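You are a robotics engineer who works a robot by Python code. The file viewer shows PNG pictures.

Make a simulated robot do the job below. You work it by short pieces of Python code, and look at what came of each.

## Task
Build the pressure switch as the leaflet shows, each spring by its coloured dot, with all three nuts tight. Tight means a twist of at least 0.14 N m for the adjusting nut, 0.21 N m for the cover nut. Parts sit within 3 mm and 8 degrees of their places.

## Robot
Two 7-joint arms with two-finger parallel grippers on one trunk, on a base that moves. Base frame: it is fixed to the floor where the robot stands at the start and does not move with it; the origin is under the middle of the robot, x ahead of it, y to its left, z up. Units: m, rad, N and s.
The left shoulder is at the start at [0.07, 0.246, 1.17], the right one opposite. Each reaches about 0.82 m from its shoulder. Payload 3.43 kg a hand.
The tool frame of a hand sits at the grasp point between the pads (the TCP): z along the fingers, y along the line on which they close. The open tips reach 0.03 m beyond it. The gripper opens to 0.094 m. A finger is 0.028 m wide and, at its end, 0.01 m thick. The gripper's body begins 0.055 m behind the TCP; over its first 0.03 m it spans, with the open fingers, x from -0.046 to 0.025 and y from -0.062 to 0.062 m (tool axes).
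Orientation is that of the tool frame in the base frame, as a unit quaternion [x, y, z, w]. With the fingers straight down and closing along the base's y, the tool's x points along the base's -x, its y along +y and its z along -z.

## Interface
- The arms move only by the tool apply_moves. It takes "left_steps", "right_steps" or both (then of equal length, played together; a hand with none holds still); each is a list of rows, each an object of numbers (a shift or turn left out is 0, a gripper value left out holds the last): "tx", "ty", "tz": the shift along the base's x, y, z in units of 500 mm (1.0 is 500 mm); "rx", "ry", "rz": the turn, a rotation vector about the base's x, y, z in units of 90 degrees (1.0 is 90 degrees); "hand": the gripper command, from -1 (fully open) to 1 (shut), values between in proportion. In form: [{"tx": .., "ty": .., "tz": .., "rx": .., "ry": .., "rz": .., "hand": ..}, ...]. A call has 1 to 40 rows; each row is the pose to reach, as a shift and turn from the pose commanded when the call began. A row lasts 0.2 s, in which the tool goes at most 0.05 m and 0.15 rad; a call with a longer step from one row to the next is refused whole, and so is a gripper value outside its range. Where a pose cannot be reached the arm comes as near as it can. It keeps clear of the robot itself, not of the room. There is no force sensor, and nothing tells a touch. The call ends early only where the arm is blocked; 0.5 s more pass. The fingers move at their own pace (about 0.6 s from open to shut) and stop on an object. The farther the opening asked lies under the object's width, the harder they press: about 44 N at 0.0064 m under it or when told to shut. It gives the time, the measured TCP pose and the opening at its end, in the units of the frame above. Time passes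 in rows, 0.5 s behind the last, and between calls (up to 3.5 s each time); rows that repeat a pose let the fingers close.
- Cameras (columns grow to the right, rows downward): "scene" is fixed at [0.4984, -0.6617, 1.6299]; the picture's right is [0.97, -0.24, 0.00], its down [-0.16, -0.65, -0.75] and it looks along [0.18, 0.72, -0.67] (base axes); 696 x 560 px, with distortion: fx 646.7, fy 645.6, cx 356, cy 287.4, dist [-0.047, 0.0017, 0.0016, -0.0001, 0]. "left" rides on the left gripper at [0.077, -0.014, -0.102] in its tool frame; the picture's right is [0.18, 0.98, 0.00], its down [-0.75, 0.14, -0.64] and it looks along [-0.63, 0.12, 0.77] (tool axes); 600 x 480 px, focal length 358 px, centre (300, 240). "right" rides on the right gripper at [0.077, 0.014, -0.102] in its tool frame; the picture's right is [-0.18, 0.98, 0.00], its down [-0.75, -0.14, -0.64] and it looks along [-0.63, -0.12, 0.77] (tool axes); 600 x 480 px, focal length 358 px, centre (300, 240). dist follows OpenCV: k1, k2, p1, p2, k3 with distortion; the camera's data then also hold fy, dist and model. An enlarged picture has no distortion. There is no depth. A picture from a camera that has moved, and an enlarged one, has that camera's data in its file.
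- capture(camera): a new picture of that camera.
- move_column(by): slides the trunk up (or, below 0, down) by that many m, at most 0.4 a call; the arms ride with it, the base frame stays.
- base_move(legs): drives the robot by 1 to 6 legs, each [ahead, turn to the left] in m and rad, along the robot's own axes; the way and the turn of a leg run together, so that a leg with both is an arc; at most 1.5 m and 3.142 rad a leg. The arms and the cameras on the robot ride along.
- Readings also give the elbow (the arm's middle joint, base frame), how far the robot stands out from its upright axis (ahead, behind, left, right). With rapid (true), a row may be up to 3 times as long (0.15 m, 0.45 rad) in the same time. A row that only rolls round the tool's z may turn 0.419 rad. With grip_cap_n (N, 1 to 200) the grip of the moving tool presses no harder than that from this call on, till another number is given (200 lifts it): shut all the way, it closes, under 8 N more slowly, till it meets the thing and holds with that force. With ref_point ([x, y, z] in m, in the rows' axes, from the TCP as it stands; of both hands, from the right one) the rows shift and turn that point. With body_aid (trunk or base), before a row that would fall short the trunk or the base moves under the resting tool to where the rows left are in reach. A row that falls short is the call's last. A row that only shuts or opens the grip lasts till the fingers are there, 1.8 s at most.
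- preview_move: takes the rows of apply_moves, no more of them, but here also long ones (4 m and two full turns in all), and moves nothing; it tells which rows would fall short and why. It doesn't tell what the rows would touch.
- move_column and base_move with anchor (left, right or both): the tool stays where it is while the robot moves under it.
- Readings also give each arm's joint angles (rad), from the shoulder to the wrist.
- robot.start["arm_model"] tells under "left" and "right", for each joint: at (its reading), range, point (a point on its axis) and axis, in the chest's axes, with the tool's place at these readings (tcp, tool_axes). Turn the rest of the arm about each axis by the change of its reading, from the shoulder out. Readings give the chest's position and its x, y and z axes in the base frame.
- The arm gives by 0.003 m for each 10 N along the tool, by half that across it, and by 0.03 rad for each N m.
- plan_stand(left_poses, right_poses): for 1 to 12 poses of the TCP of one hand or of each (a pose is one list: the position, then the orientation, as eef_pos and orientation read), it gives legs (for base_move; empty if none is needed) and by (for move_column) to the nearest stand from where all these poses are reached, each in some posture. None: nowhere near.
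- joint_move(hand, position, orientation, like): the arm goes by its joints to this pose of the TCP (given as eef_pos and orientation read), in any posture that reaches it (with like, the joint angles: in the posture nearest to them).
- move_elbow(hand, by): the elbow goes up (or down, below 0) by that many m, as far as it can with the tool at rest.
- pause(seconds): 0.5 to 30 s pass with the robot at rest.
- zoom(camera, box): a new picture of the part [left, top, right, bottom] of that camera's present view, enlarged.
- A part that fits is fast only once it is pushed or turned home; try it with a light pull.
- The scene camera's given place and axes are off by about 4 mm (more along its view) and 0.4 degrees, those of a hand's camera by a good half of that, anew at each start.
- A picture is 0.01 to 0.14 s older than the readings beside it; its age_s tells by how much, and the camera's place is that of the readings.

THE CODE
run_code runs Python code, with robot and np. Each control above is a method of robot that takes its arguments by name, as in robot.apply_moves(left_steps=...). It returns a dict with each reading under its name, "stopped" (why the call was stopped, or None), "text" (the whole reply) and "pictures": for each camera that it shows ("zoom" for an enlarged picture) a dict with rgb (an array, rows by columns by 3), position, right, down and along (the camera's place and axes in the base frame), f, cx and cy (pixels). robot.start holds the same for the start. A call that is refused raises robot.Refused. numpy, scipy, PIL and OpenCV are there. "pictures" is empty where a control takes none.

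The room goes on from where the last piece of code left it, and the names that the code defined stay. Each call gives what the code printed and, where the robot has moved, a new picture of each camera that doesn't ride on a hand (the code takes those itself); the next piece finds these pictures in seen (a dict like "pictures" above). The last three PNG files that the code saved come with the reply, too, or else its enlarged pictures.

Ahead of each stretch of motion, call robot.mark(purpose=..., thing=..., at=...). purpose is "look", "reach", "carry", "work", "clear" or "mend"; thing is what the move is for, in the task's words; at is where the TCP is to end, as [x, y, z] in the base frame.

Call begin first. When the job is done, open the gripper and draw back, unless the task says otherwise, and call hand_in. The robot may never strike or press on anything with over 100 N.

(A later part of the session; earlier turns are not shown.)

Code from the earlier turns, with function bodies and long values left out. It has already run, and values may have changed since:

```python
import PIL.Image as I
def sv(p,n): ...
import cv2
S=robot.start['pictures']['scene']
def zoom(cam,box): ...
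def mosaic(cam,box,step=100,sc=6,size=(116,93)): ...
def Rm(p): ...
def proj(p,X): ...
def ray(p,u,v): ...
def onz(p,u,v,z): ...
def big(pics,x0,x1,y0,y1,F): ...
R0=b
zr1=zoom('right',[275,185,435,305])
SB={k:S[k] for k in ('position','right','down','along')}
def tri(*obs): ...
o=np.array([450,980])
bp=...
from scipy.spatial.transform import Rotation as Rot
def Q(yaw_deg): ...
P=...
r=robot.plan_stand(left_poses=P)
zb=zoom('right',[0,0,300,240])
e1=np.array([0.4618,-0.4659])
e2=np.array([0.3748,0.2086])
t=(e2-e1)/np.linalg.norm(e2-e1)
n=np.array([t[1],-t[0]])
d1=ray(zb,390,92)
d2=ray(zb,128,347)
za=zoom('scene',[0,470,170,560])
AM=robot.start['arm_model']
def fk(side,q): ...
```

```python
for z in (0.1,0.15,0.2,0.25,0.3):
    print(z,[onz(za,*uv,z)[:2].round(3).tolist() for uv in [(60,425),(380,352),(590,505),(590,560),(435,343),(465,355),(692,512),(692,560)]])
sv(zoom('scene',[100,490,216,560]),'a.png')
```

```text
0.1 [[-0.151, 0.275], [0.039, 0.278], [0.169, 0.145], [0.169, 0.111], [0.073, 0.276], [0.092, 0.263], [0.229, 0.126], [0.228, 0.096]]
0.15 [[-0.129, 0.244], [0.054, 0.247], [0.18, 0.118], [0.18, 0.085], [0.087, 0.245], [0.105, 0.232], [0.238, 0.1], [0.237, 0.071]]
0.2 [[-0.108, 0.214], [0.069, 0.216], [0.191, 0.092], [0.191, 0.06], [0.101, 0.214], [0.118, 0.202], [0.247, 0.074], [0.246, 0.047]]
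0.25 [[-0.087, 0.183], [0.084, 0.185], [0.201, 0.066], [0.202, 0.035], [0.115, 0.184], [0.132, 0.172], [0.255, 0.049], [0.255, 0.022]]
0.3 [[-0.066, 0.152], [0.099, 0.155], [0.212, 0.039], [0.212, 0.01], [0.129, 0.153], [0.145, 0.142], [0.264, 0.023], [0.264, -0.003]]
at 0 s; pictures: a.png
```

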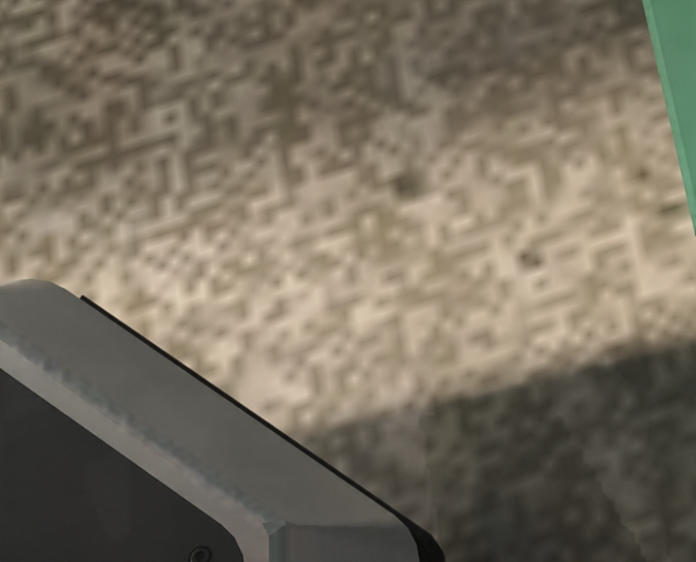

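```python
zt=0.893
def sb(u,v,z=zt): return onz(SB,u+450,v+980,z)
s1=sb(241,311);s2=sb(496,240);s3=sb(508,573);c=(s1+s2)/2
ev=(s2-s1)/np.linalg.norm(s2-s1);eu=np.array([ev[1],-ev[0],0])
print(c,np.linalg.norm(s2-s1),np.degrees(np.arctan2(ev[1],ev[0])), np.degrees(np.arctan2(*(s3-c)[[1,0]])))
def uvw(X): return np.round([(X-c)@eu*1000,(X-c)@ev*1000,(X[2]-zt)*1000],1)
def hgt(p,foot,u,v):
    d=ray(p,u,v);o=p['position'];t=((foot-o)[:2]@d[:2])/(d[:2]@d[:2]);return (o+t*d)[2]-foot[2]
print('s3',uvw(s3),'h',hgt(SB,s1,226+450,97+980),hgt(SB,s2,494+450,27+980),hgt(SB,s3,506+450,299+980))
print('thread start',hgt(SB,s1,230+450,144+980),hgt(SB,s3,506+450,348+980))
for k,uv in dict(red=(264,426),blue=(571,339),recL=(271,280),recR=(468,272),recT=(370,202),recB=(372,350),ribA0=(377,419),ribA1=(482,389),ribB0=(431,542),ribB1=(540,509),ribL=(346,526),ribL2=(355,523),ribR=(581,457),ribR2=(590,454),w1a=(354,726),w1b=(408,711),w2a=(480,688),w2b=(621,645),w3a=(692,623),w3b=(742,607),edgeF=(560,706),edgeL=(230,495),edgeR=(650,380),edgeB=(320,161),lug=(156,237),lug2=(188,228)).items(): print(k,uvw(sb(*uv)))
print('wall h',hgt(SB,sb(480,688),478+450,620+980),'rib h',hgt(SB,sb(377,419),376+450,406+980),'base h',hgt(SB,sb(560,706),560+450,756+980))
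ztr=0.877
def st(u,v,z=ztr): return onz(SB,u,v,z)
def dia(u0,u1,v,z):
    X=st((u0+u1)/2,v,z); d=(X-SB['position'])@SB['along']; x=((u0+u1)/2-SB['cx'])/3840
    return round((u1-u0)/3840*d*1000/np.sqrt(1+x*x),1)
print('nut',dia(510,603,940,.893),'blk',dia(296,390,410,.893),'dia',dia(245,397,555,.882),'knob',dia(294,340,535,.89),'spring',dia(475,533,505,.905),'washer',dia(225,292,342,.885),'seat',dia(918,984,352,.882),dia(934,967,335,.89),'pist',dia(1026,1118,400,.897),'stud',dia(450+495,450+520,980+560,.893),'hole',dia(543,568,939,.893),dia(327,355,760,.885),dia(394,503,724,.885))
print('plate',np.linalg.norm(st(341,760,.885)-st(555,690,.885)),'T',np.linalg.norm(st(572,440,.885)-st(769,480,.885)))
```

```text
[ 0.6192 -0.0179  0.893 ] 0.0686651684266714 6.724831917898564 -83.09719603208858
s3 [100.    0.3   0. ] h 0.0772823735734176 0.07701027988338927 0.09763182229806511
thread start 0.0610015479000483 0.08121113081729714
red [ 37.4 -40.2   0. ]
blue [37.8 40.4  0. ]
recL [ -7.2 -24.1   0. ]
recR [ 7.8 23.8 -0. ]
recT [-23.9   8.3   0. ]
recB [23.7 -7.5 -0. ]
ribA0 [ 45.  -13.5   0. ]
ribA1 [45.1 13.9  0. ]
ribB0 [ 85.1 -13.7   0. ]
ribB1 [85.  14.1  0. ]
ribL [ 73.5 -31.2  -0. ]
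ribL2 [ 73.4 -28.9   0. ]
ribR [73.6 29.1  0. ]
ribR2 [73.5 31.5  0. ]
w1a [128.1 -47.7   0. ]
w1b [128.5 -34.8   0. ]
w2a [128.4 -17.1   0. ]
w2b [128.6  17.7   0. ]
w3a [128.6  35.6   0. ]
w3b [128.5  48.3   0. ]
edgeF [139.5  -1.7   0. ]
edgeL [ 54.8 -54.4   0. ]
edgeR [57. 54.  0.]
edgeB [-42.2   0.7  -0. ]
lug [-31.6 -47.3   0. ]
lug2 [-31.7 -38.7  -0. ]
wall h 0.025742441247058268 rib h 0.004956324114388844 base h -0.019599075604166516
nut 25.7 blk 30.2 dia 47.3 knob 14.3 spring 17.9 washer 22.2 seat 22.3 11.1 pist 29.9 stud 5.9 hole 6.9 8.2 32.3
plate 0.06866252437555855 T 0.06858362611686283
at 0 s; pictures: none, as the robot has not moved
```

```python
lay={'red':st(1242,391,.906),'blue':st(504,502,.906),'pist':st(1072,399,.897),'seat1':st(950,331,.892),'seat2':st(1064,313,.892),'sw':st(923,206,.896),'washA':st(257,341,.884),'washB':st(1061,526,.884),'dia':st(317,527,.891),'nutA':st(547,271,.891),'nutB':st(555,939,.891),'blk':st(341,406,.891),'conA':st(236,238,.896),'conB':st(772,958,.896),'grA':st(696,222,.902),'grB':st(655,812,.902),'plate':st(448,725,.885),'T':st(670,460,.884)}
for k,v in lay.items(): print(k,v)
cb=[st(795,773),st(947,985),st(1466,805),st(1290,619)]
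print('cover bottom',cb,np.linalg.norm(cb[0]-cb[1]),np.linalg.norm(cb[2]-cb[1]))
hc=hgt(SB,cb[1],946,756);print('cover h',hc,hgt(SB,cb[2],1488,580))
print('hole',st(956,612,ztr+hc),'handle',st(1115,579,ztr+hc),st(1236,541,ztr+hc),st(1091,546,ztr+hc),hgt(SB,st(1115,579,ztr+hc),1114,533))
for (x,y,h) in [(0.10,0,0),(0.10,0,-0.3),(0.10,0,-0.4),(0.10,0,-0.5),(0.097,-0.02,-0.4)]:
    sh=np.array([x+0.07*np.cos(h)-0.246*np.sin(h),y+0.07*np.sin(h)+0.246*np.cos(h)])
    shr=np.array([x+0.07*np.cos(h)+0.246*np.sin(h),y+0.07*np.sin(h)-0.246*np.cos(h)])
    print(x,y,h,sh,{k:round(float(np.linalg.norm(lay[k][:2]-sh)),3) for k in ('red','seat2','sw','conA','plate','nutB')},np.linalg.norm(c[:2]-sh),np.linalg.norm(np.array([0.63,-0.15])-shr))
```

```text
red [0.8273 0.2999 0.906 ]
blue [0.5874 0.2979 0.906 ]
pist [0.7764 0.3207 0.897 ]
seat1 [0.7486 0.3747 0.892 ]
seat2 [0.7885 0.3758 0.892 ]
sw [0.7561 0.445  0.896 ]
washA [0.5227 0.4358 0.884 ]
washB [0.7601 0.2725 0.884 ]
dia [0.5301 0.3189 0.891 ]
nutA [0.6234 0.4437 0.891 ]
nutB [0.5726 0.1155 0.891 ]
blk [0.5453 0.3819 0.891 ]
conA [0.5218 0.4817 0.896 ]
conB [0.6289 0.0886 0.896 ]
grA [0.676  0.4448 0.902 ]
grB [0.6076 0.1489 0.902 ]
plate [0.5571 0.2209 0.885 ]
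T [0.6459 0.3366 0.884 ]
cover bottom [array([0.6549, 0.184 , 0.877 ]), array([0.6776, 0.0857, 0.877 ]), array([0.8439, 0.123 , 0.877 ]), array([0.8197, 0.2185, 0.877 ])] 0.10081301095809297 0.17043622911226636
cover h 0.08491004334078278 0.08423115566477746
hole [0.6945 0.1442 0.9619] handle [0.7412 0.1479 0.9619] [0.7791 0.1564 0.9619] [0.7387 0.164  0.9619] 0.016194249651475756
0.1 0 0 [0.17  0.246] {'red': 0.66, 'seat2': 0.632, 'sw': 0.619, 'conA': 0.423, 'plate': 0.388, 'nutB': 0.423} 0.520979196883902 0.46991062980102927
0.1 0 -0.3 [0.2396 0.2143] {'red': 0.594, 'seat2': 0.572, 'sw': 0.566, 'conA': 0.389, 'plate': 0.318, 'nutB': 0.347} 0.4450212877173121 0.5461502763512376
0.1 0 -0.4 [0.2603 0.1993] {'red': 0.576, 'seat2': 0.557, 'sw': 0.553, 'conA': 0.385, 'plate': 0.298, 'nutB': 0.323} 0.4195380608465144 0.5708466647353693
0.1 0 -0.5 [0.2794 0.1823] {'red': 0.56, 'seat2': 0.545, 'sw': 0.544, 'conA': 0.385, 'plate': 0.28, 'nutB': 0.301} 0.3944257703232112 0.594878851511775
0.097 -0.02 -0.4 [0.2573 0.1793] {'red': 0.583, 'seat2': 0.566, 'sw': 0.565, 'conA': 0.402, 'plate': 0.303, 'nutB': 0.322} 0.41216951284886594 0.5777512111927712
at 0 s; pictures: none, as the robot has not moved
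```

```python
def hmos(cam,box,zf=5):
    w,h=600//zf,480//zf; pics=[]
    for y in np.arange(box[1],box[3]-8,h-8):
        for x in np.arange(box[0],box[2]-8,w-8):
            x0=min(x,600-w);y0=min(y,480-h);pics.append(zoom(cam,[x0,y0,x0+w,y0+h]))
    F=358.*zf; x0,x1,y0,y1=(box[0]-300)/358,(box[2]-300)/358,(box[1]-240)/358,(box[3]-240)/358
    im=big(pics,x0,x1,y0,y1,F)
    p={k:np.mean([q[k] for q in pics],0) for k in ('position','right','down','along')}
    p.update(f=F,cx=-x0*F,cy=-y0*F,rgb=im,cam=cam); return p
HL0=hmos('left',[0,50,400,300]); HR0=hmos('right',[270,180,440,310])
robot.mark(purpose='reach',thing='stand from where the tray and the base are in reach',at=[0.65,0.205,1.213])
r=robot.base_move(legs=[[0.10,0.0],[0.0,-0.35]]); print(r['text'])
a=robot.capture(camera='left')['pictures']['left']; b=robot.capture(camera='right')['pictures']['right']
I.fromarray(np.hstack([a['rgb'],b['rgb']])).save('h.png')
```

```text
time: 2.7
left_eef_pos: [0.6519, 0.2042, 1.215]
left_orientation: [0.174, 0.985, 0.0, 0.0]
left_opening: 0.094
left_joint angles: [2.96, -0.093, -0.459, 1.676, 0.644, -1.607, 0.0]
left_elbow: [0.3204, 0.1688, 1.4485]
right_eef_pos: [0.3993, -0.1977, 1.1883]
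right_orientation: [0.176, 0.984, 0.001, 0.0]
right_opening: 0.0942
right_joint angles: [2.538, 0.625, 1.241, 2.018, 1.789, 1.848, -2.485]
right_elbow: [0.173, -0.4436, 1.3715]
trunk travel left (down, up): [-0.75, 0.09]
robot x, y, heading: [0.0994, 0.0045, -0.346]
stands out: [0.492, 0.272, 0.443, 0.464]
chest position: [0.1011, 0.0, 1.1697]
chest axes: [[0.939, -0.3439, -0.0004], [0.3439, 0.939, 0.0004], [0.0003, -0.0005, 1.0]]
at 3 s; pictures: scene, h.png
```

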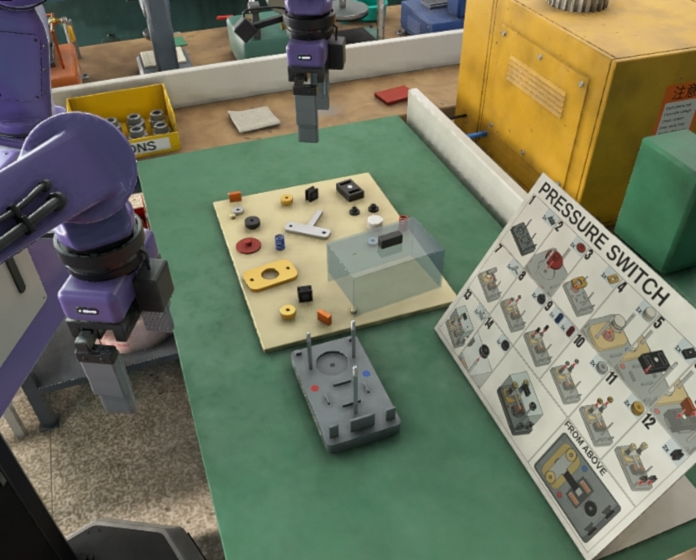

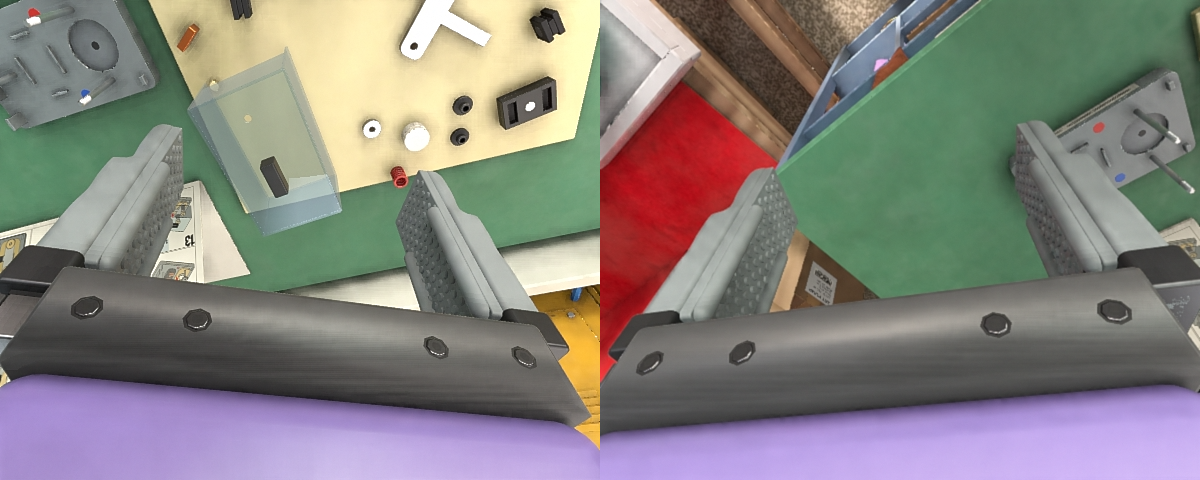

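```python
ST1=r
HL1=hmos('left',[0,0,600,260]); HR1=hmos('right',[420,60,600,220])
zh=zoom('scene',[240,0,400,150]); sv(zh,'a.png')
zh2=zoom('scene',[30,270,210,420]); sv(zh2,'b.png')
sv(zoom('left',[100,100,250,280]),'c.png')
print({k:v for k,v in HL1.items() if k!='rgb'})
print({k:v for k,v in a.items() if k!='rgb'})
print(r['left_eef_pos'],r['left_orientation'])
```

```text
{'position': array([0.5733, 0.2168, 1.3167]), 'right': array([0.1648, 0.9863, 0.0009]), 'down': array([ 0.7562, -0.127 ,  0.6419]), 'along': array([ 0.6333, -0.1052, -0.7668]), 'f': 1790.0, 'cx': 1500.0, 'cy': 1200.0, 'cam': 'left'}
{'position': array([0.5733, 0.2168, 1.3167]), 'right': array([0.1648, 0.9863, 0.0009]), 'down': array([ 0.7562, -0.127 ,  0.6419]), 'along': array([ 0.6333, -0.1052, -0.7668]), 'f': 358.0, 'cx': 300.0, 'cy': 240.0, 'age_s': 0.024}
[0.6519, 0.2042, 1.215] [0.174, 0.985, 0.0, 0.0]
at 3 s; pictures: a.png, b.png, c.png
```

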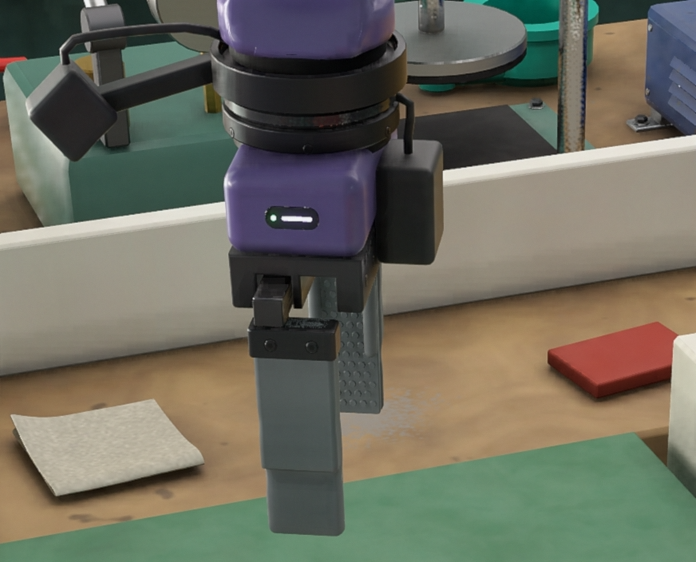

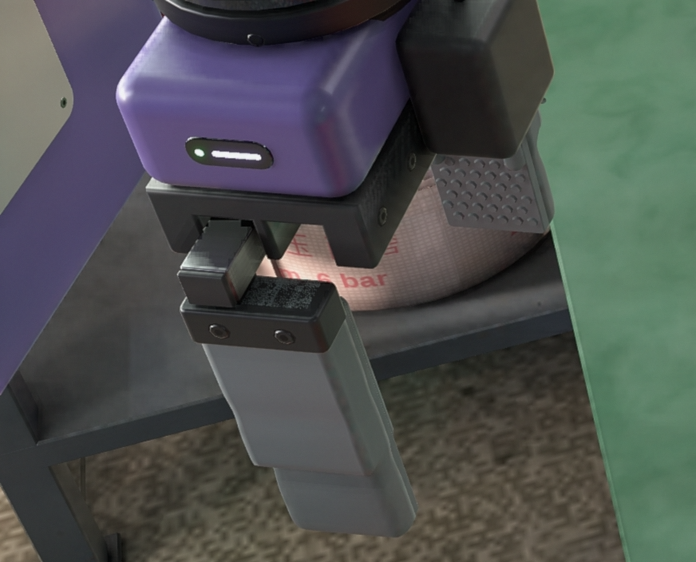

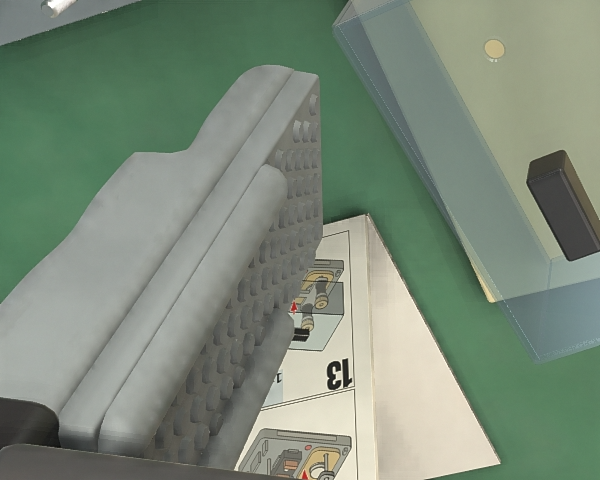

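```python
from scipy.optimize import least_squares
from scipy.ndimage import map_coordinates, gaussian_filter, gaussian_filter1d
def samp(p,X):
    uv=proj(p,X.reshape(-1,3));im=p['rgb']
    mx=uv[:,0].reshape(X.shape[:-1]).astype(np.float32);my=uv[:,1].reshape(X.shape[:-1]).astype(np.float32)
    return cv2.remap(im,mx,my,cv2.INTER_CUBIC).astype(float)
def ortho(p,C,half=0.03,res=0.0001,yaw=0):
    # picture: up = +x(yaw), left = +y
    g=np.arange(-half,half,res)+res/2;cs,sn=np.cos(np.radians(yaw)),np.sin(np.radians(yaw))
    ex=np.array([cs,sn,0]);ey=np.array([-sn,cs,0])
    X=np.array(C)+(-g)[:,None,None]*ex+(-g)[None,:,None]*ey
    return samp(p,X).astype(np.uint8)
def fitc(p,C,r,band=0.0012,arcs=None,sign=0,fixr=False,it=3,chan=None):
    C=np.array(C,float);th=np.radians(np.arange(0,360,4.)) if arcs is None else np.radians(np.concatenate([np.arange(a,b,3.) for a,b in arcs]))
    D=np.stack([np.cos(th),np.sin(th),0*th],1)
    for k in range(it):
        bd=band if k==0 else max(band*0.5,0.0005)
        s=np.arange(-bd-0.0004,bd+0.0004,0.00004)
        v=samp(p,C+D[:,None,:]*(r+s)[None,:,None])
        if chan is not None: v=(v@np.array(chan,float))[...,None]
        g=gaussian_filter1d(v,3.5,axis=1,order=1)
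        g=np.linalg.norm(g,axis=2) if sign==0 else sign*g.mean(2)
        g[:,:10]=0;g[:,-10:]=0
        j=g.argmax(1);w=g.max(1);w=np.clip(w/(np.median(w)+1e-9),0,1)
        P=C[:2]+D[:,:2]*(r+s[j])[:,None]
        f=lambda x:(np.linalg.norm(P-x[:2],axis=1)-(r if fixr else x[2]))*1000*w
        o=least_squares(f,[C[0],C[1],r],loss='cauchy',f_scale=0.08,x_scale=0.001)
        C[:2]=o.x[:2]
        if not fixr:r=o.x[2]
    return C,r,float(np.median(np.abs(o.fun)))
def circ(C,r,n=72):
    t=np.linspace(0,2*np.pi,n);return np.array(C)+r*np.stack([np.cos(t),np.sin(t),0*t],1)
def crop(p,C,size=0.02,out=240,lines=(),label=None):
    uv=proj(p,C)[0];d=(np.array(C)-p['position'])@p['along'];h=size*p['f']/d;s=out/2/h
    M=np.array([[s,0,out/2-uv[0]*s],[0,s,out/2-uv[1]*s]])
    im=cv2.warpAffine(p['rgb'],M,(out,out),flags=cv2.INTER_CUBIC)
    for i,Ln in enumerate(lines):
        q=(proj(p,Ln)-uv)*s+out/2
        cv2.polylines(im,[np.round(q*16).astype(np.int32)],False,[(0,255,0),(255,0,255),(0,255,255),(255,255,0)][i%4],1,cv2.LINE_AA,4)
    if label: cv2.putText(im,label,(3,14),0,0.5,(255,255,255),1)
    return im
def grid(ims,nc=6,name='g.png'):
    ims=list(ims)
    while len(ims)%nc: ims.append(ims[0]*0)
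    I.fromarray(np.vstack([np.hstack(ims[i:i+nc]) for i in range(0,len(ims),nc)])).save(name)
I.fromarray(HL1['rgb'][:1000,:1500]).save('a.png');I.fromarray(HL1['rgb'][:1000,1500:]).save('b.png');sv(HR1,'c.png')
```

```text
at 3 s; pictures: a.png, b.png, c.png
```

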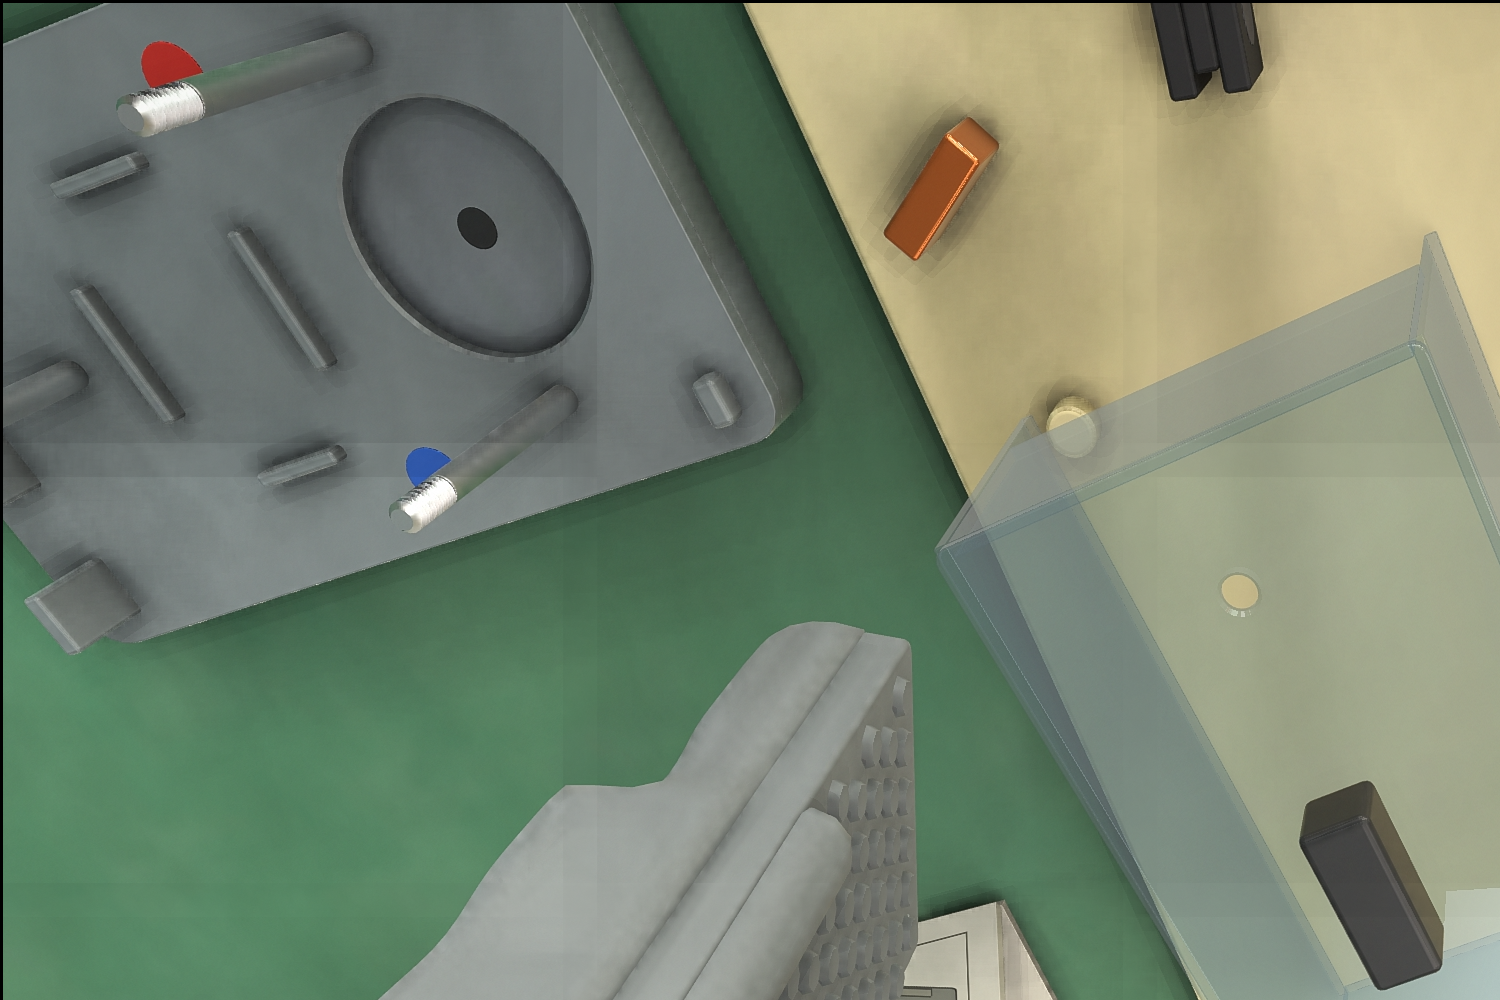

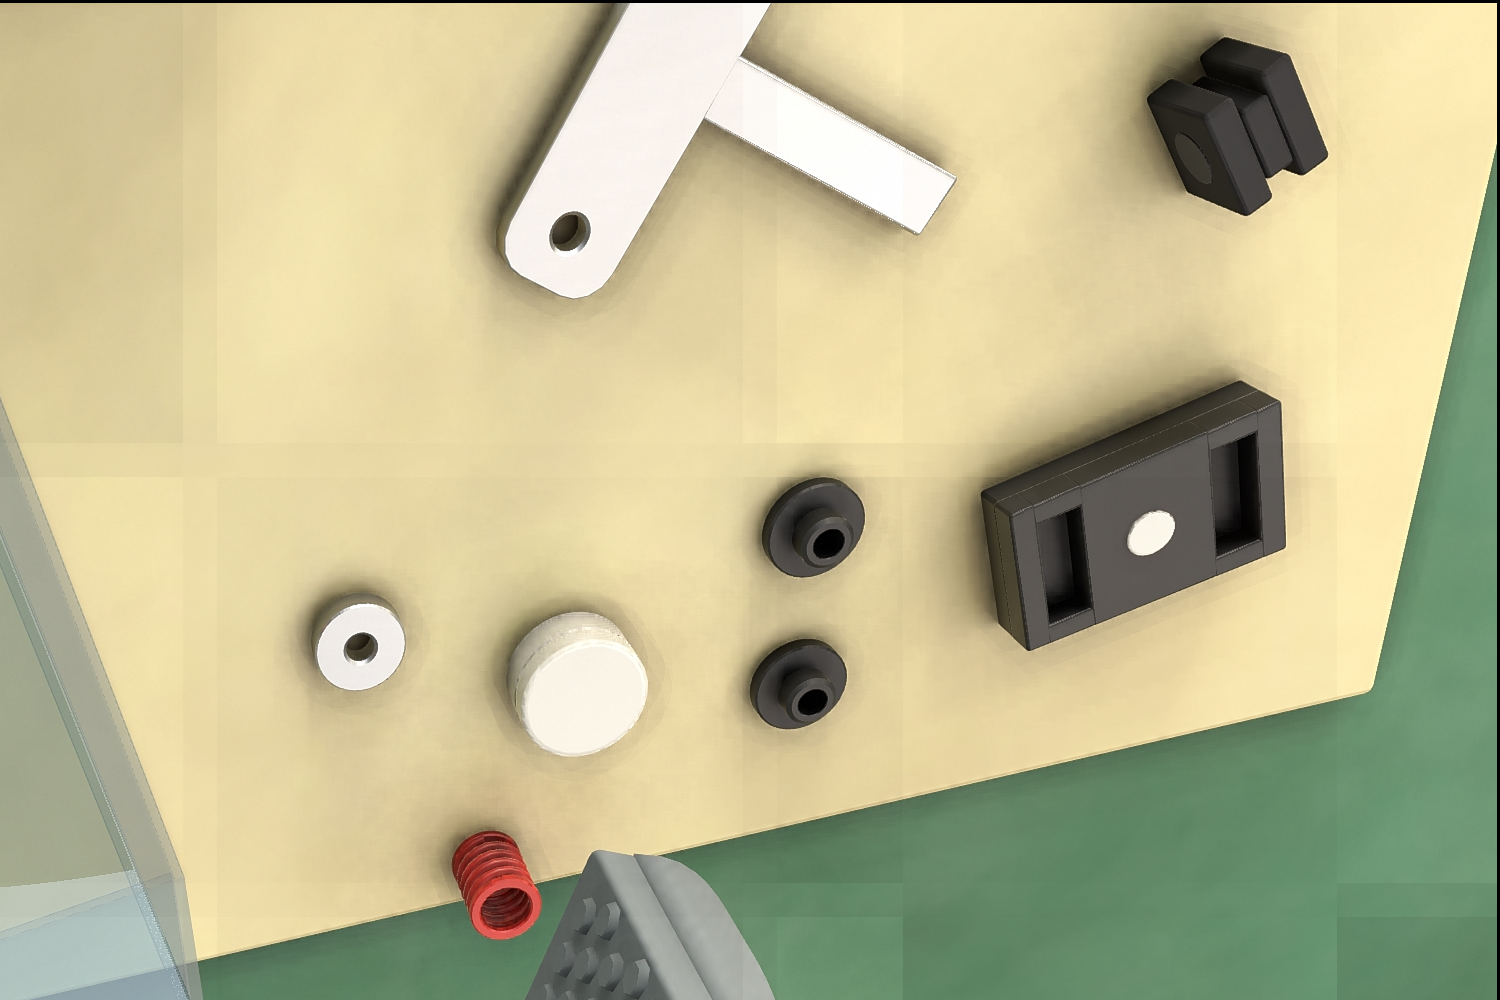

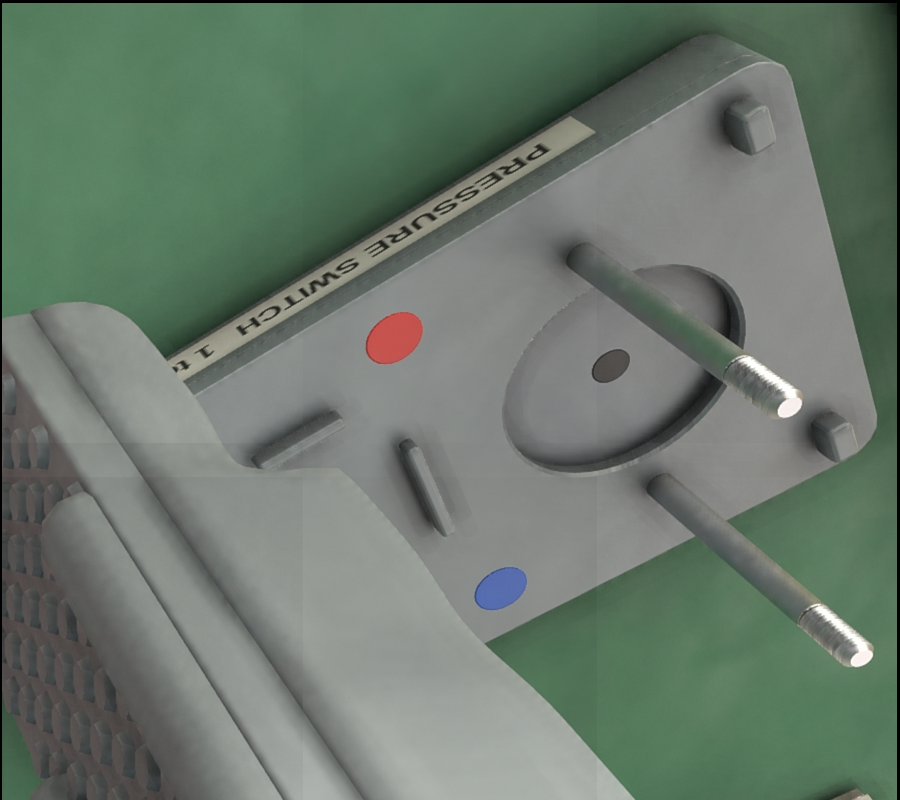

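```python
I.fromarray(HL0['rgb'][:,:1000]).save('a.png');I.fromarray(HL0['rgb'][:,1000:]).save('b.png');sv(HR0,'c.png')
```

```text
at 3 s; pictures: a.png, b.png, c.png
```

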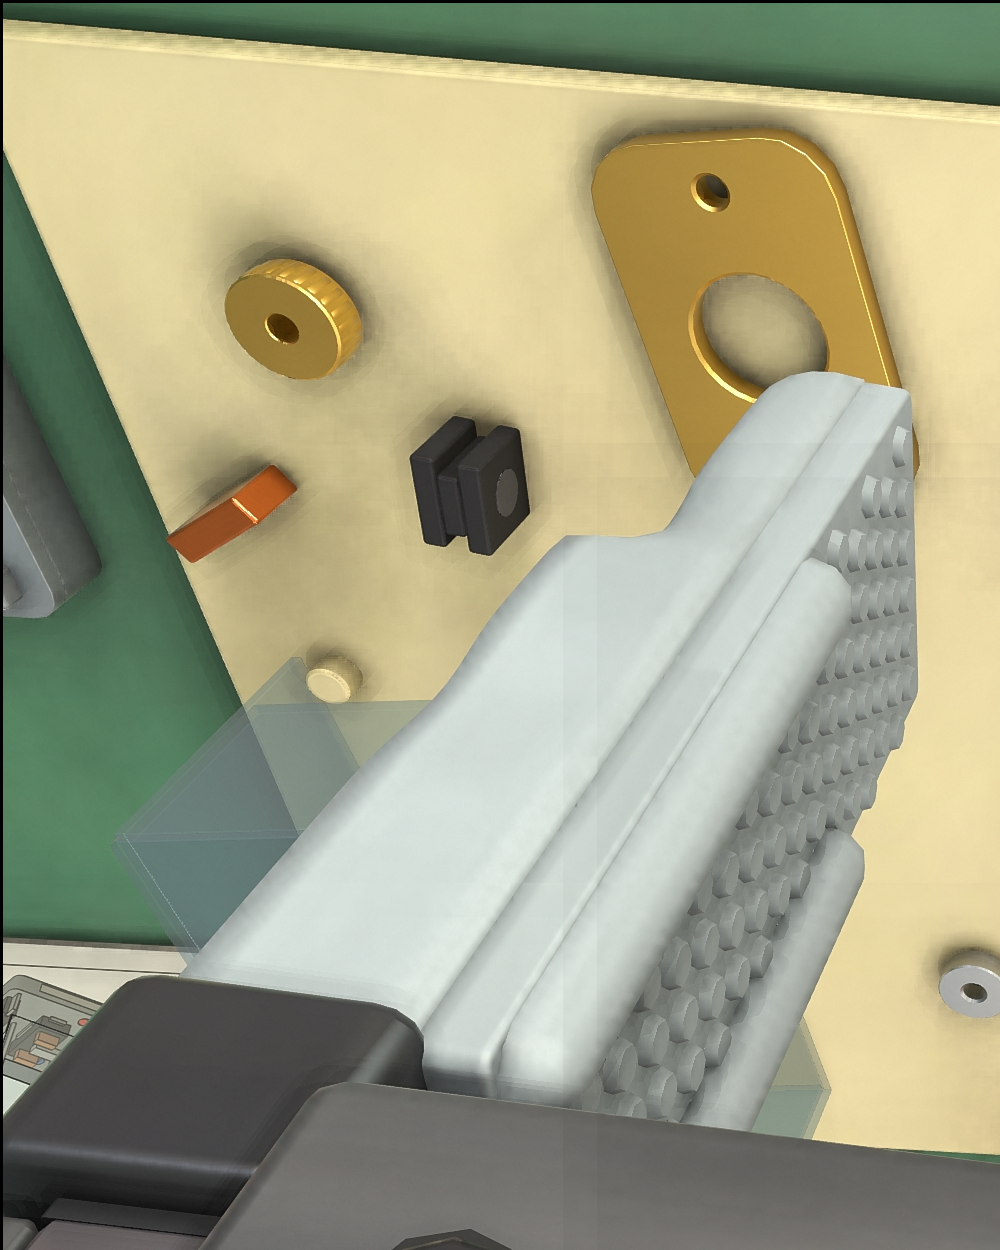

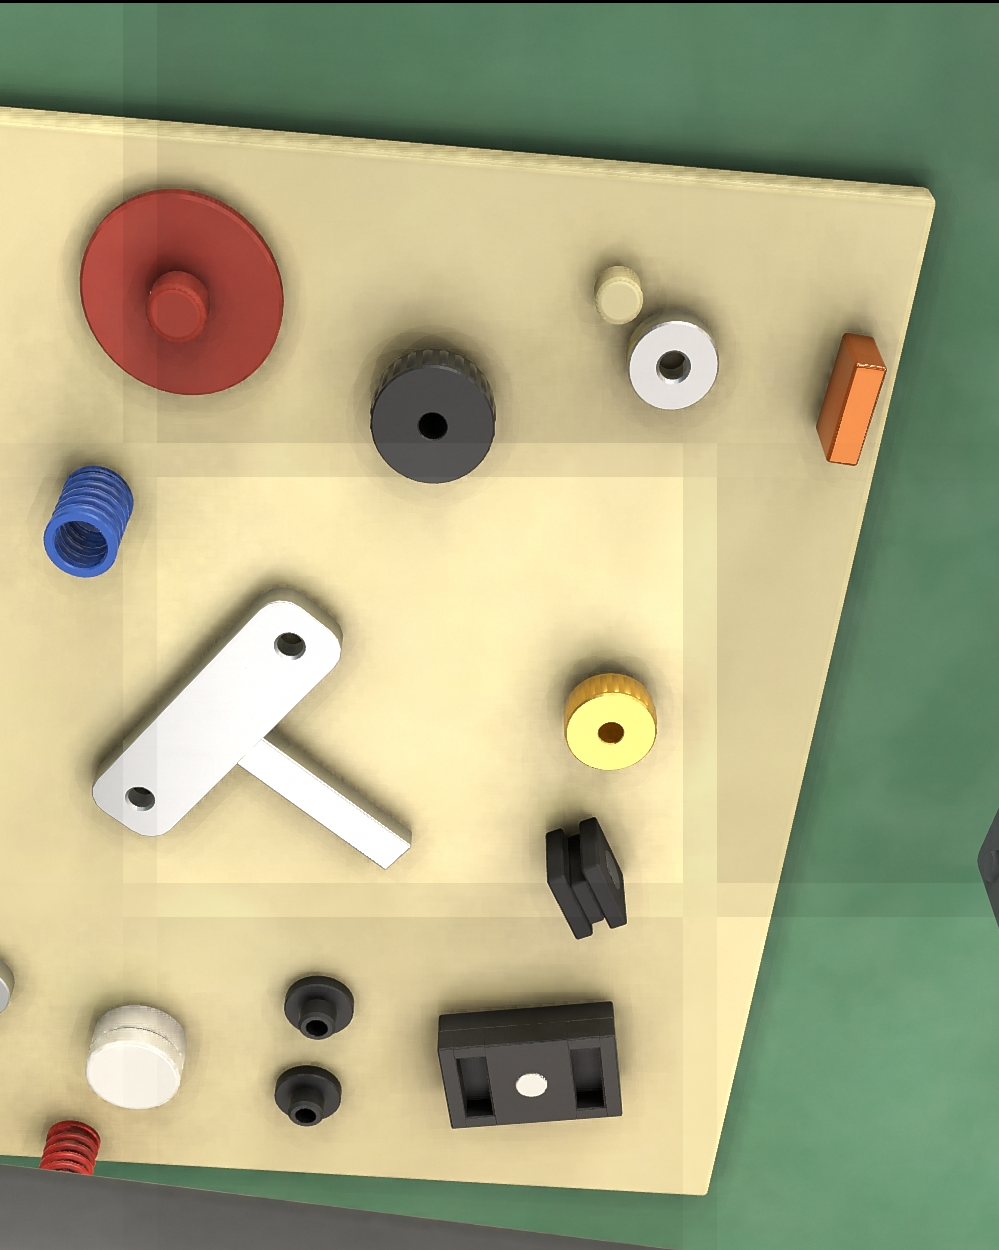

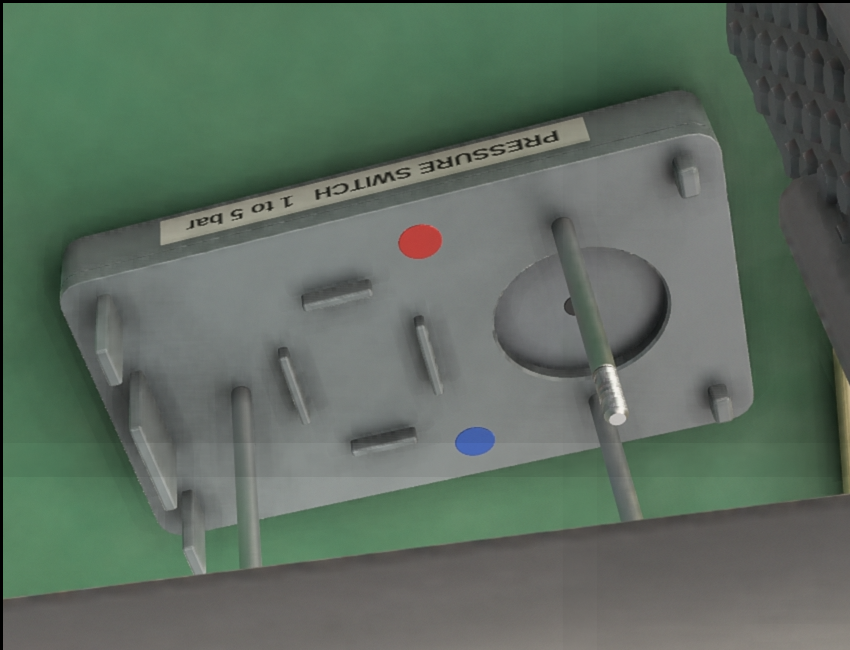

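```python
def toolR(yaw): return (Rot.from_euler('z',yaw,degrees=True)*Rot.from_quat([0,1,0,0])).as_matrix()
def ortn(M):
    U,_,V=np.linalg.svd(M);return U@V
MN={'left':(ortn(np.array([[0.1826,0.9832,0],[-0.7543,0.1401,-0.6414],[-0.6306,0.1171,0.7672]])),np.array([0.0767,-0.0142,-0.102])),
    'right':(ortn(np.array([[-0.1826,0.9832,0],[-0.7543,-0.1401,-0.6414],[-0.6306,-0.1171,0.7672]])),np.array([0.0767,0.0142,-0.102]))}
def tool_from_pic(p,cam):
    Rc,tc=MN[cam];Rt=ortn(Rm(p)).T@Rc
    return np.array(p['position'])-Rt@tc,Rt
def strip(p): return {k:v for k,v in p.items() if k!='rgb'}
VW={}  # views
def addview(name,p,cam,T=None,R=None,sp=0.0006,sr=0.0012):
    v=dict(pic=p,cam=cam,sp=sp,sr=sr)
    if cam!='scene':
        T0,R0_=tool_from_pic(p,cam); v['T']=T0 if T is None else np.array(T); v['R']=R0_ if R is None else R
    VW[name]=v
addview('S',SB,'scene')
for nm,p,cam,rd in (('L0',HL0,'left',robot.start),('L1',HL1,'left',ST1),('R0',HR0,'right',robot.start),('R1',HR1,'right',ST1)):
    T0,R_=tool_from_pic(p,cam); print(nm,T0,rd[cam+'_eef_pos'],Rot.from_matrix(R_@toolR(0).T).as_rotvec())
    addview(nm,p,cam,(T0+np.array(rd[cam+'_eef_pos']))/2)
OB=[]
def ob(v,off=(0,0),**k):
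    for n,uv in k.items(): OB.append((v,n,np.array(uv,float)+off))
ob('S',nutA=(547,271),blk=(341.5,406),washA=(257,341),dia=(317,527),blue_s=(504,502),T1=(572,440),T2=(769,480),sw=(923,206),seat1=(950,331),seat2=(1064,313),pist=(1072,399),washB=(1061,526),nutB=(555,939),pl1=(341,760),red_s=(1242,391),chole=(956,612))
ob('S',(450,980),red=(264.5,426.5),blue=(571,339),ctr=(370,288),s1=(226,97),s2=(494,27),s3=(506,299))
ob('L0',nutB=(282,328),pl1=(710,192),washB=(974,992))
ob('L0',(1000,0),dia=(176.5,313),blk=(432.5,425.5),washA=(673,367),blue_s=(81,542),T1=(290,645),T2=(140,798),nutA=(610.5,732.5),seat1=(316,1026),seat2=(305,1114),sw=(531,1084),pist=(134,1074))
ob('L1',ctr=(477,228),s1=(130.5,117),s2=(402,518),chole=(1240,593))
ob('L1',(1500,0),T2=(570,232),washB=(360.5,648),pist=(585,698),seat1=(828,543),seat2=(812,702),sw=(1151,532),red_s=(506,907))
ob('R0',red=(420,241.5),blue=(475,441),s1=(617.5,418.5))
ob('R1',red=(394.5,338),blue=(501,588),ctr=(611,366),s1=(790,405),s2=(862,657))
CAL={'scene':np.zeros(6),'left':np.zeros(6),'right':np.zeros(6)}
def campose(cam,cal,T=None,R=None):
    if cam=='scene':
        Rc=ortn(Rm(S))@Rot.from_rotvec(cal[3:]).as_matrix().T; pos=S['position']+cal[:3]
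    else:
        R0_,t0=MN[cam];Rc=R0_@Rot.from_rotvec(cal[3:]).as_matrix().T@R.T;pos=T+R@(t0+cal[:3])
    return dict(position=pos,right=Rc[0],down=Rc[1],along=Rc[2])
def vcam(name,cal=None,d=None):
    v=VW[name];cal=CAL[v['cam']] if cal is None else cal;q=dict(v['pic'])
    if v['cam']=='scene': q.update(campose('scene',cal))
    else:
        d=v.get('d',np.zeros(6)) if d is None else d
        q.update(campose(v['cam'],cal,v['T']+d[:3],Rot.from_rotvec(d[3:]).as_matrix()@v['R']))
    return q
PT={}
def extra(P):
    e=[(P['s1'][2]-P['s2'][2]),P['red'][2]-P['blue'][2],P['washA'][2]-P['washB'][2],P['nutA'][2]-P['nutB'][2],P['seat1'][2]-P['seat2'][2],P['T1'][2]-P['T2'][2],P['blue_s'][2]-P['red_s'][2]]
    e+=list(((P['s1']+P['s2'])/2-P['ctr'])[:2])
    ax=(P['s2']-P['s1']);ax/=np.linalg.norm(ax);e+=[(P['s3']-P['ctr'])@ax, (P['s3']-P['ctr'])@np.array([ax[1],-ax[0],0])-0.0995]
    s=np.array([.00015]*10+[0.001]);return np.array(e)/s
def BA(verbose=True):
    names=sorted({n for _,n,_ in OB});hv=[k for k in VW if VW[k]['cam']!='scene' and any(o[0]==k for o in OB)]
    for n in names:
        if n not in PT:
            o=[(vcam(v),*uv) for v,m,uv in OB if m==n]
            PT[n]=tri(*o)[0] if len(o)>1 else onz(*o[0],0.99)
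    x0=np.concatenate([CAL['scene'],CAL['left'],CAL['right']]+[VW[k].get('d',np.zeros(6)) for k in hv]+[PT[n] for n in names])
    byv={k:[(names.index(n),uv) for v,n,uv in OB if v==k] for k in VW}
    def un(x):
        cal={'scene':x[:6],'left':x[6:12],'right':x[12:18]};d={k:x[18+6*i:24+6*i] for i,k in enumerate(hv)};P=x[18+6*len(hv):].reshape(-1,3);return cal,d,P
    def f(x,show=False):
        cal,d,P=un(x);res=[cal['scene']/([.003]*3+[.005]*3),cal['left']/([.0015]*3+[.003]*3),cal['right']/([.0015]*3+[.003]*3)]
        for k in VW:
            if not byv[k]: continue
            q=vcam(k,cal[VW[k]['cam']],d.get(k));idx=[i for i,_ in byv[k]];uv=np.array([u for _,u in byv[k]])
            e=proj(q,P[idx])-uv;res.append(e.ravel()/VW[k].get('spx',1.0))
            if k in d: res.append(d[k]/([VW[k]['sp']]*3+[VW[k]['sr']]*3))
            if show: print(k,'rms px %.2f'%np.sqrt((e**2).mean()),[(names[i],x_.round(1).tolist()) for i,x_ in zip(idx,e) if abs(x_).max()>2*VW[k].get('spx',1.0)],'' if k not in d else (d[k]*1000).round(2))
        res.append(extra(dict(zip(names,P))))
        return np.concatenate(res)
    o=least_squares(f,x0,x_scale=0.001,loss='soft_l1',f_scale=2)
    cal,d,P=un(o.x);CAL.update({k:v.copy() for k,v in cal.items()})
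    for k in d: VW[k]['d']=d[k].copy()
    PT.update({n:p.copy() for n,p in zip(names,P)})
    if verbose:
        f(o.x,True);print({k:(v*1000).round(2) for k,v in CAL.items()})
BA()
for k,v in PT.items(): print(k,v)
print(np.linalg.norm(PT['s1']-PT['s2']))
```

```text
L0 [0.4459 0.3822 1.2153] [0.4459, 0.3806, 1.2134] [-0.0001 -0.      0.0005]
L1 [0.6503 0.204  1.2148] [0.6519, 0.2042, 1.215] [ 0.0009 -0.0007 -0.3492]
R0 [ 0.3506 -0.083   1.1874] [0.3499, -0.0825, 1.1884] [-0.0007 -0.0011 -0.0035]
R1 [ 0.3991 -0.1983  1.1878] [0.3993, -0.1977, 1.1883] [ 0.0006 -0.0022 -0.354 ]
S rms px 0.51 [] 
L0 rms px 0.46 [] [ 0.13  0.33  0.28  0.22 -0.59  0.62]
L1 rms px 0.32 [] [-0.38 -0.21 -0.05 -0.45  0.39 -0.53]
R0 rms px 0.27 [] [-0.25  0.44 -0.13  0.23  0.19  0.44]
R1 rms px 0.40 [] [ 0.41 -0.8  -0.05 -0.34  0.15 -0.83]
{'scene': array([ 2.43,  4.46, -0.98,  9.54,  0.66, -2.15]), 'left': array([ 0.92, -0.01, -1.55,  2.14, -2.59, -0.58]), 'right': array([-3.22, -0.49,  1.23,  1.01,  0.77,  2.4 ])}
T1 [0.6199 0.3564 0.8998]
T2 [0.6774 0.3199 0.8998]
blk [0.5493 0.3837 0.9066]
blue [ 0.6658 -0.044   0.903 ]
blue_s [0.5904 0.3034 0.9178]
chole [0.6959 0.1446 0.9767]
ctr [ 0.6218 -0.0108  0.8979]
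dia [0.5337 0.3211 0.9061]
nutA [0.6267 0.4454 0.9068]
nutB [0.5753 0.1168 0.9068]
pist [0.7785 0.325  0.9096]
pl1 [0.5279 0.2151 0.8999]
red [ 0.5864 -0.0531  0.903 ]
red_s [0.8292 0.3052 0.9178]
s1 [ 0.588  -0.0147  0.9786]
s2 [ 0.6556 -0.0069  0.9786]
s3 [ 0.6333 -0.1097  0.998 ]
seat1 [0.7515 0.3797 0.9049]
seat2 [0.791  0.3808 0.9049]
sw [0.7589 0.4497 0.9096]
washA [0.527  0.4382 0.8998]
washB [0.7614 0.2733 0.8998]
0.06805193964424004
at 3 s; pictures: none, as the robot has not moved
```

```python
def scal(p):
    q=dict(p);q.update(campose('scene',CAL['scene']));return q
def hcal(p,cam,T,R):
    q=dict(p);q.update(campose(cam,CAL[cam],np.array(T),R));return q
def fingers(T,R,op):
    out=[]
    for s in (-1,1):
        y=s*op/2
        out.append(np.array([[.014,y,0.0],[.014,y,.03],[-.014,y,.03],[-.014,y,0.0]])@R.T+T)
        out.append(np.array([[.014,y,.03],[.014,y+s*.01,.03],[-.014,y+s*.01,.03],[-.014,y,.03]])@R.T+T)
    return out
v=VW['L1'];T=v['T']+v['d'][:3];R=Rot.from_rotvec(v['d'][3:]).as_matrix()@v['R']
F=fingers(T,R,0.094)
q=vcam('L1')
zs=scal(zoom('scene',[255,60,371,153]))
ims=[crop(q,T+R@[0,s*.047,.025],0.025,500,F) for s in (-1,1)]+[crop(zs,T+R@[0,s*.047,.025],0.025,500,F) for s in (-1,1)]
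grid(ims,2,'a.png')
```

```text
at 3 s; pictures: a.png
```

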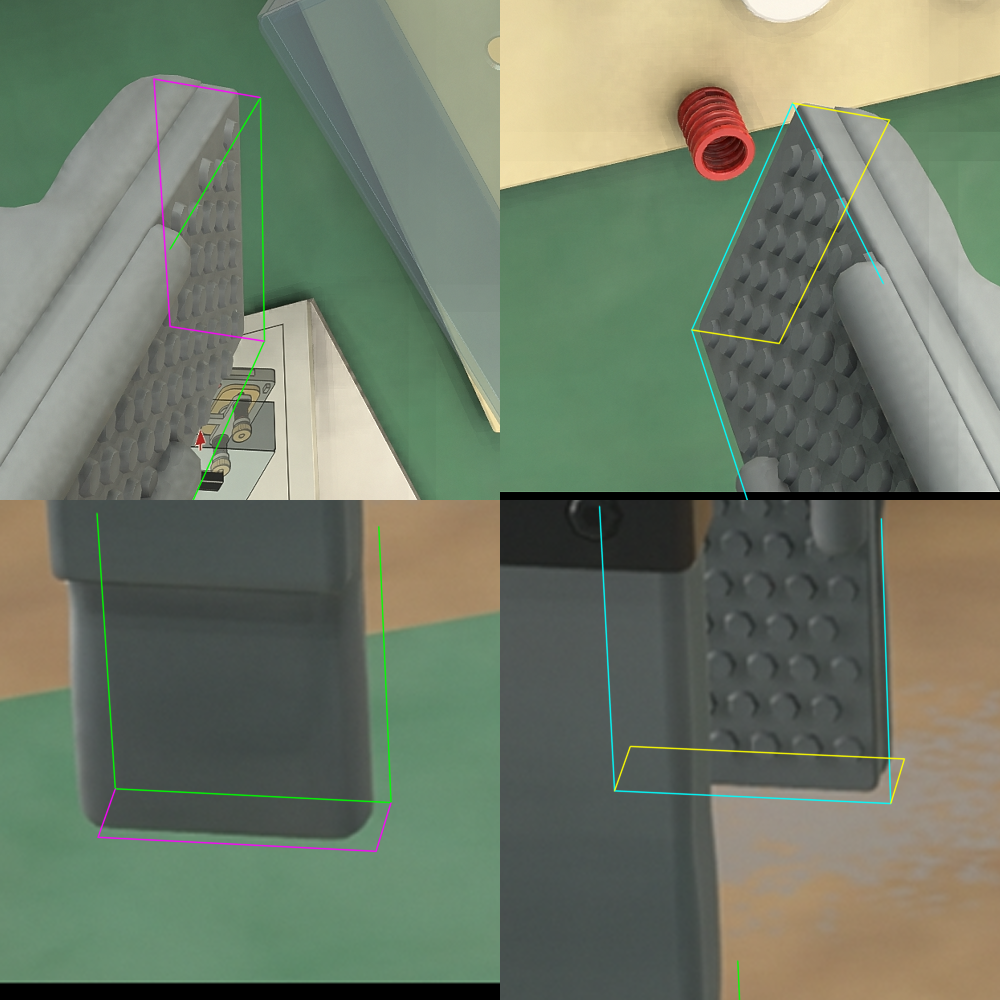

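```python
def uncrop(p,C,size,out,u,v):
    uv=proj(p,C)[0];d=(np.array(C)-p['position'])@p['along'];s=out/2/(size*p['f']/d)
    return uv+(np.array([u,v])-out/2)/s
Cm,Cp=T+R@[0,-.047,.025],T+R@[0,.047,.025]
FO=[('L1',(1,-1,0),uncrop(q,Cm,.025,500,237,90)),('L1',(-1,-1,0),uncrop(q,Cm,.025,500,244,334)),('L1',(1,1,0),uncrop(q,Cp,.025,500,296,104)),('L1',(-1,1,0),uncrop(q,Cp,.025,500,198,331))]
def toS(p,uv): return (uv-[p['cx'],p['cy']])/p['f']*3840+[SB['cx'],SB['cy']]
FO+=[('S',(-1,1,0),toS(zs,uncrop(zs,Cp,.025,500,380,291))),('S',(1,-1,1),toS(zs,uncrop(zs,Cm,.025,500,84,329))),('S',(-1,-1,1),toS(zs,uncrop(zs,Cm,.025,500,373,340)))]
FP=np.array([0.0137,0.048,0.009,0.03])
def BA(verbose=True):
    global FP
    names=sorted({n for _,n,_ in OB});hv=[k for k in VW if VW[k]['cam']!='scene' and any(o[0]==k for o in OB)]
    for n in names:
        if n not in PT:
            o=[(vcam(v),*uv) for v,m,uv in OB if m==n]
            PT[n]=tri(*o)[0] if len(o)>1 else onz(*o[0],0.99)
    x0=np.concatenate([CAL['scene'],CAL['left'],CAL['right']]+[VW[k].get('d',np.zeros(6)) for k in hv]+[PT[n] for n in names]+[FP])
    byv={k:[(names.index(n),uv) for v,n,uv in OB if v==k] for k in VW}
    def un(x):
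        cal={'scene':x[:6],'left':x[6:12],'right':x[12:18]};d={k:x[18+6*i:24+6*i] for i,k in enumerate(hv)};P=x[18+6*len(hv):-4].reshape(-1,3);return cal,d,P
    def f(x,show=False):
        cal,d,P=un(x);res=[cal['scene']/([.003]*3+[.005]*3),cal['left']/([.0015]*3+[.003]*3),cal['right']/([.0015]*3+[.003]*3)]
        Qs={}
        for k in VW:
            if not byv[k]: continue
            q=Qs[k]=vcam(k,cal[VW[k]['cam']],d.get(k));idx=[i for i,_ in byv[k]];uv=np.array([u for _,u in byv[k]])
            e=proj(q,P[idx])-uv;res.append(e.ravel()/VW[k].get('spx',0.7))
            if k in d: res.append(d[k]/([VW[k]['sp']]*3+[VW[k]['sr']]*3))
            if show: print(k,'rms px %.2f'%np.sqrt((e**2).mean()),[(names[i],x_.round(1).tolist()) for i,x_ in zip(idx,e) if abs(x_).max()>2.5*VW[k].get('spx',0.7)],'' if k not in d else (d[k]*1000).round(2))
        res.append(extra(dict(zip(names,P))))
        fp=x[-4:];res.append((fp-[0.0137,0.048,0.009,0.03])/[.0005,.0007,.0007,.0002])
        v=VW['L1'];T=v['T']+d['L1'][:3];R=Rot.from_rotvec(d['L1'][3:]).as_matrix()@v['R']
        for k,(sx,sy,o_),uv in FO:
            e=proj(Qs[k],T+R@[sx*fp[0],sy*(fp[1]+o_*fp[2]),fp[3]])[0]-uv;res.append(e/2.0)
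            if show: print('finger',k,e.round(1),end=';')
        return np.concatenate(res)
    o=least_squares(f,x0,x_scale=0.001,loss='soft_l1',f_scale=2)
    cal,d,P=un(o.x);CAL.update({k:v.copy() for k,v in cal.items()});FP=o.x[-4:].copy()
    for k in d: VW[k]['d']=d[k].copy()
    PT.update({n:p.copy() for n,p in zip(names,P)})
    if verbose:
        f(o.x,True);print({k:(v*1000).round(2) for k,v in CAL.items()},FP)
BA()
for k,v in PT.items(): print(k,v)
print(np.linalg.norm(PT['s1']-PT['s2']))
```

```text
S rms px 0.50 [] 
L0 rms px 0.46 [] [ 0.05  0.31  0.2   0.37 -0.44  0.27]
L1 rms px 0.29 [] [-0.39 -0.13  0.12 -0.41  0.18 -0.71]
R0 rms px 0.24 [] [-0.32  0.38 -0.17  0.09  0.07  0.42]
R1 rms px 0.31 [] [ 0.55 -0.79 -0.07 -0.14  0.27 -0.75]
finger L1 [0.3 1.3];finger L1 [-0.6  1.6];finger L1 [ 2.1 -1.1];finger L1 [-1.9 -1.9];finger S [ 0.9 -0.3];finger S [ 2.  -0.2];finger S [-3.4  1.1];{'scene': array([ 4.07,  3.61, -1.82, 10.03,  0.89, -1.28]), 'left': array([ 0.45,  0.96, -1.07,  3.36, -2.64, -1.54]), 'right': array([-4.16, -0.56,  1.77,  1.03,  1.21,  2.04])} [0.0139 0.0482 0.0087 0.03  ]
T1 [0.6206 0.3571 0.8987]
T2 [0.6782 0.3205 0.8987]
blk [0.5499 0.3844 0.9055]
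blue [ 0.6668 -0.044   0.902 ]
blue_s [0.5911 0.304  0.9167]
chole [0.6969 0.145  0.9756]
ctr [ 0.6228 -0.0108  0.897 ]
dia [0.5343 0.3217 0.905 ]
nutA [0.6273 0.4462 0.9058]
nutB [0.5762 0.117  0.9058]
pist [0.7795 0.3258 0.9085]
pl1 [0.5286 0.2155 0.8988]
red [ 0.5874 -0.0532  0.902 ]
red_s [0.8302 0.3059 0.9167]
s1 [ 0.5889 -0.0147  0.9777]
s2 [ 0.6566 -0.0069  0.9777]
s3 [ 0.6344 -0.1098  0.997 ]
seat1 [0.7523 0.3804 0.9038]
seat2 [0.7918 0.3816 0.9038]
sw [0.7597 0.4505 0.9085]
washA [0.5275 0.4389 0.8987]
washB [0.7623 0.2739 0.8988]
0.06816989758093459
at 3 s; pictures: none, as the robot has not moved
```

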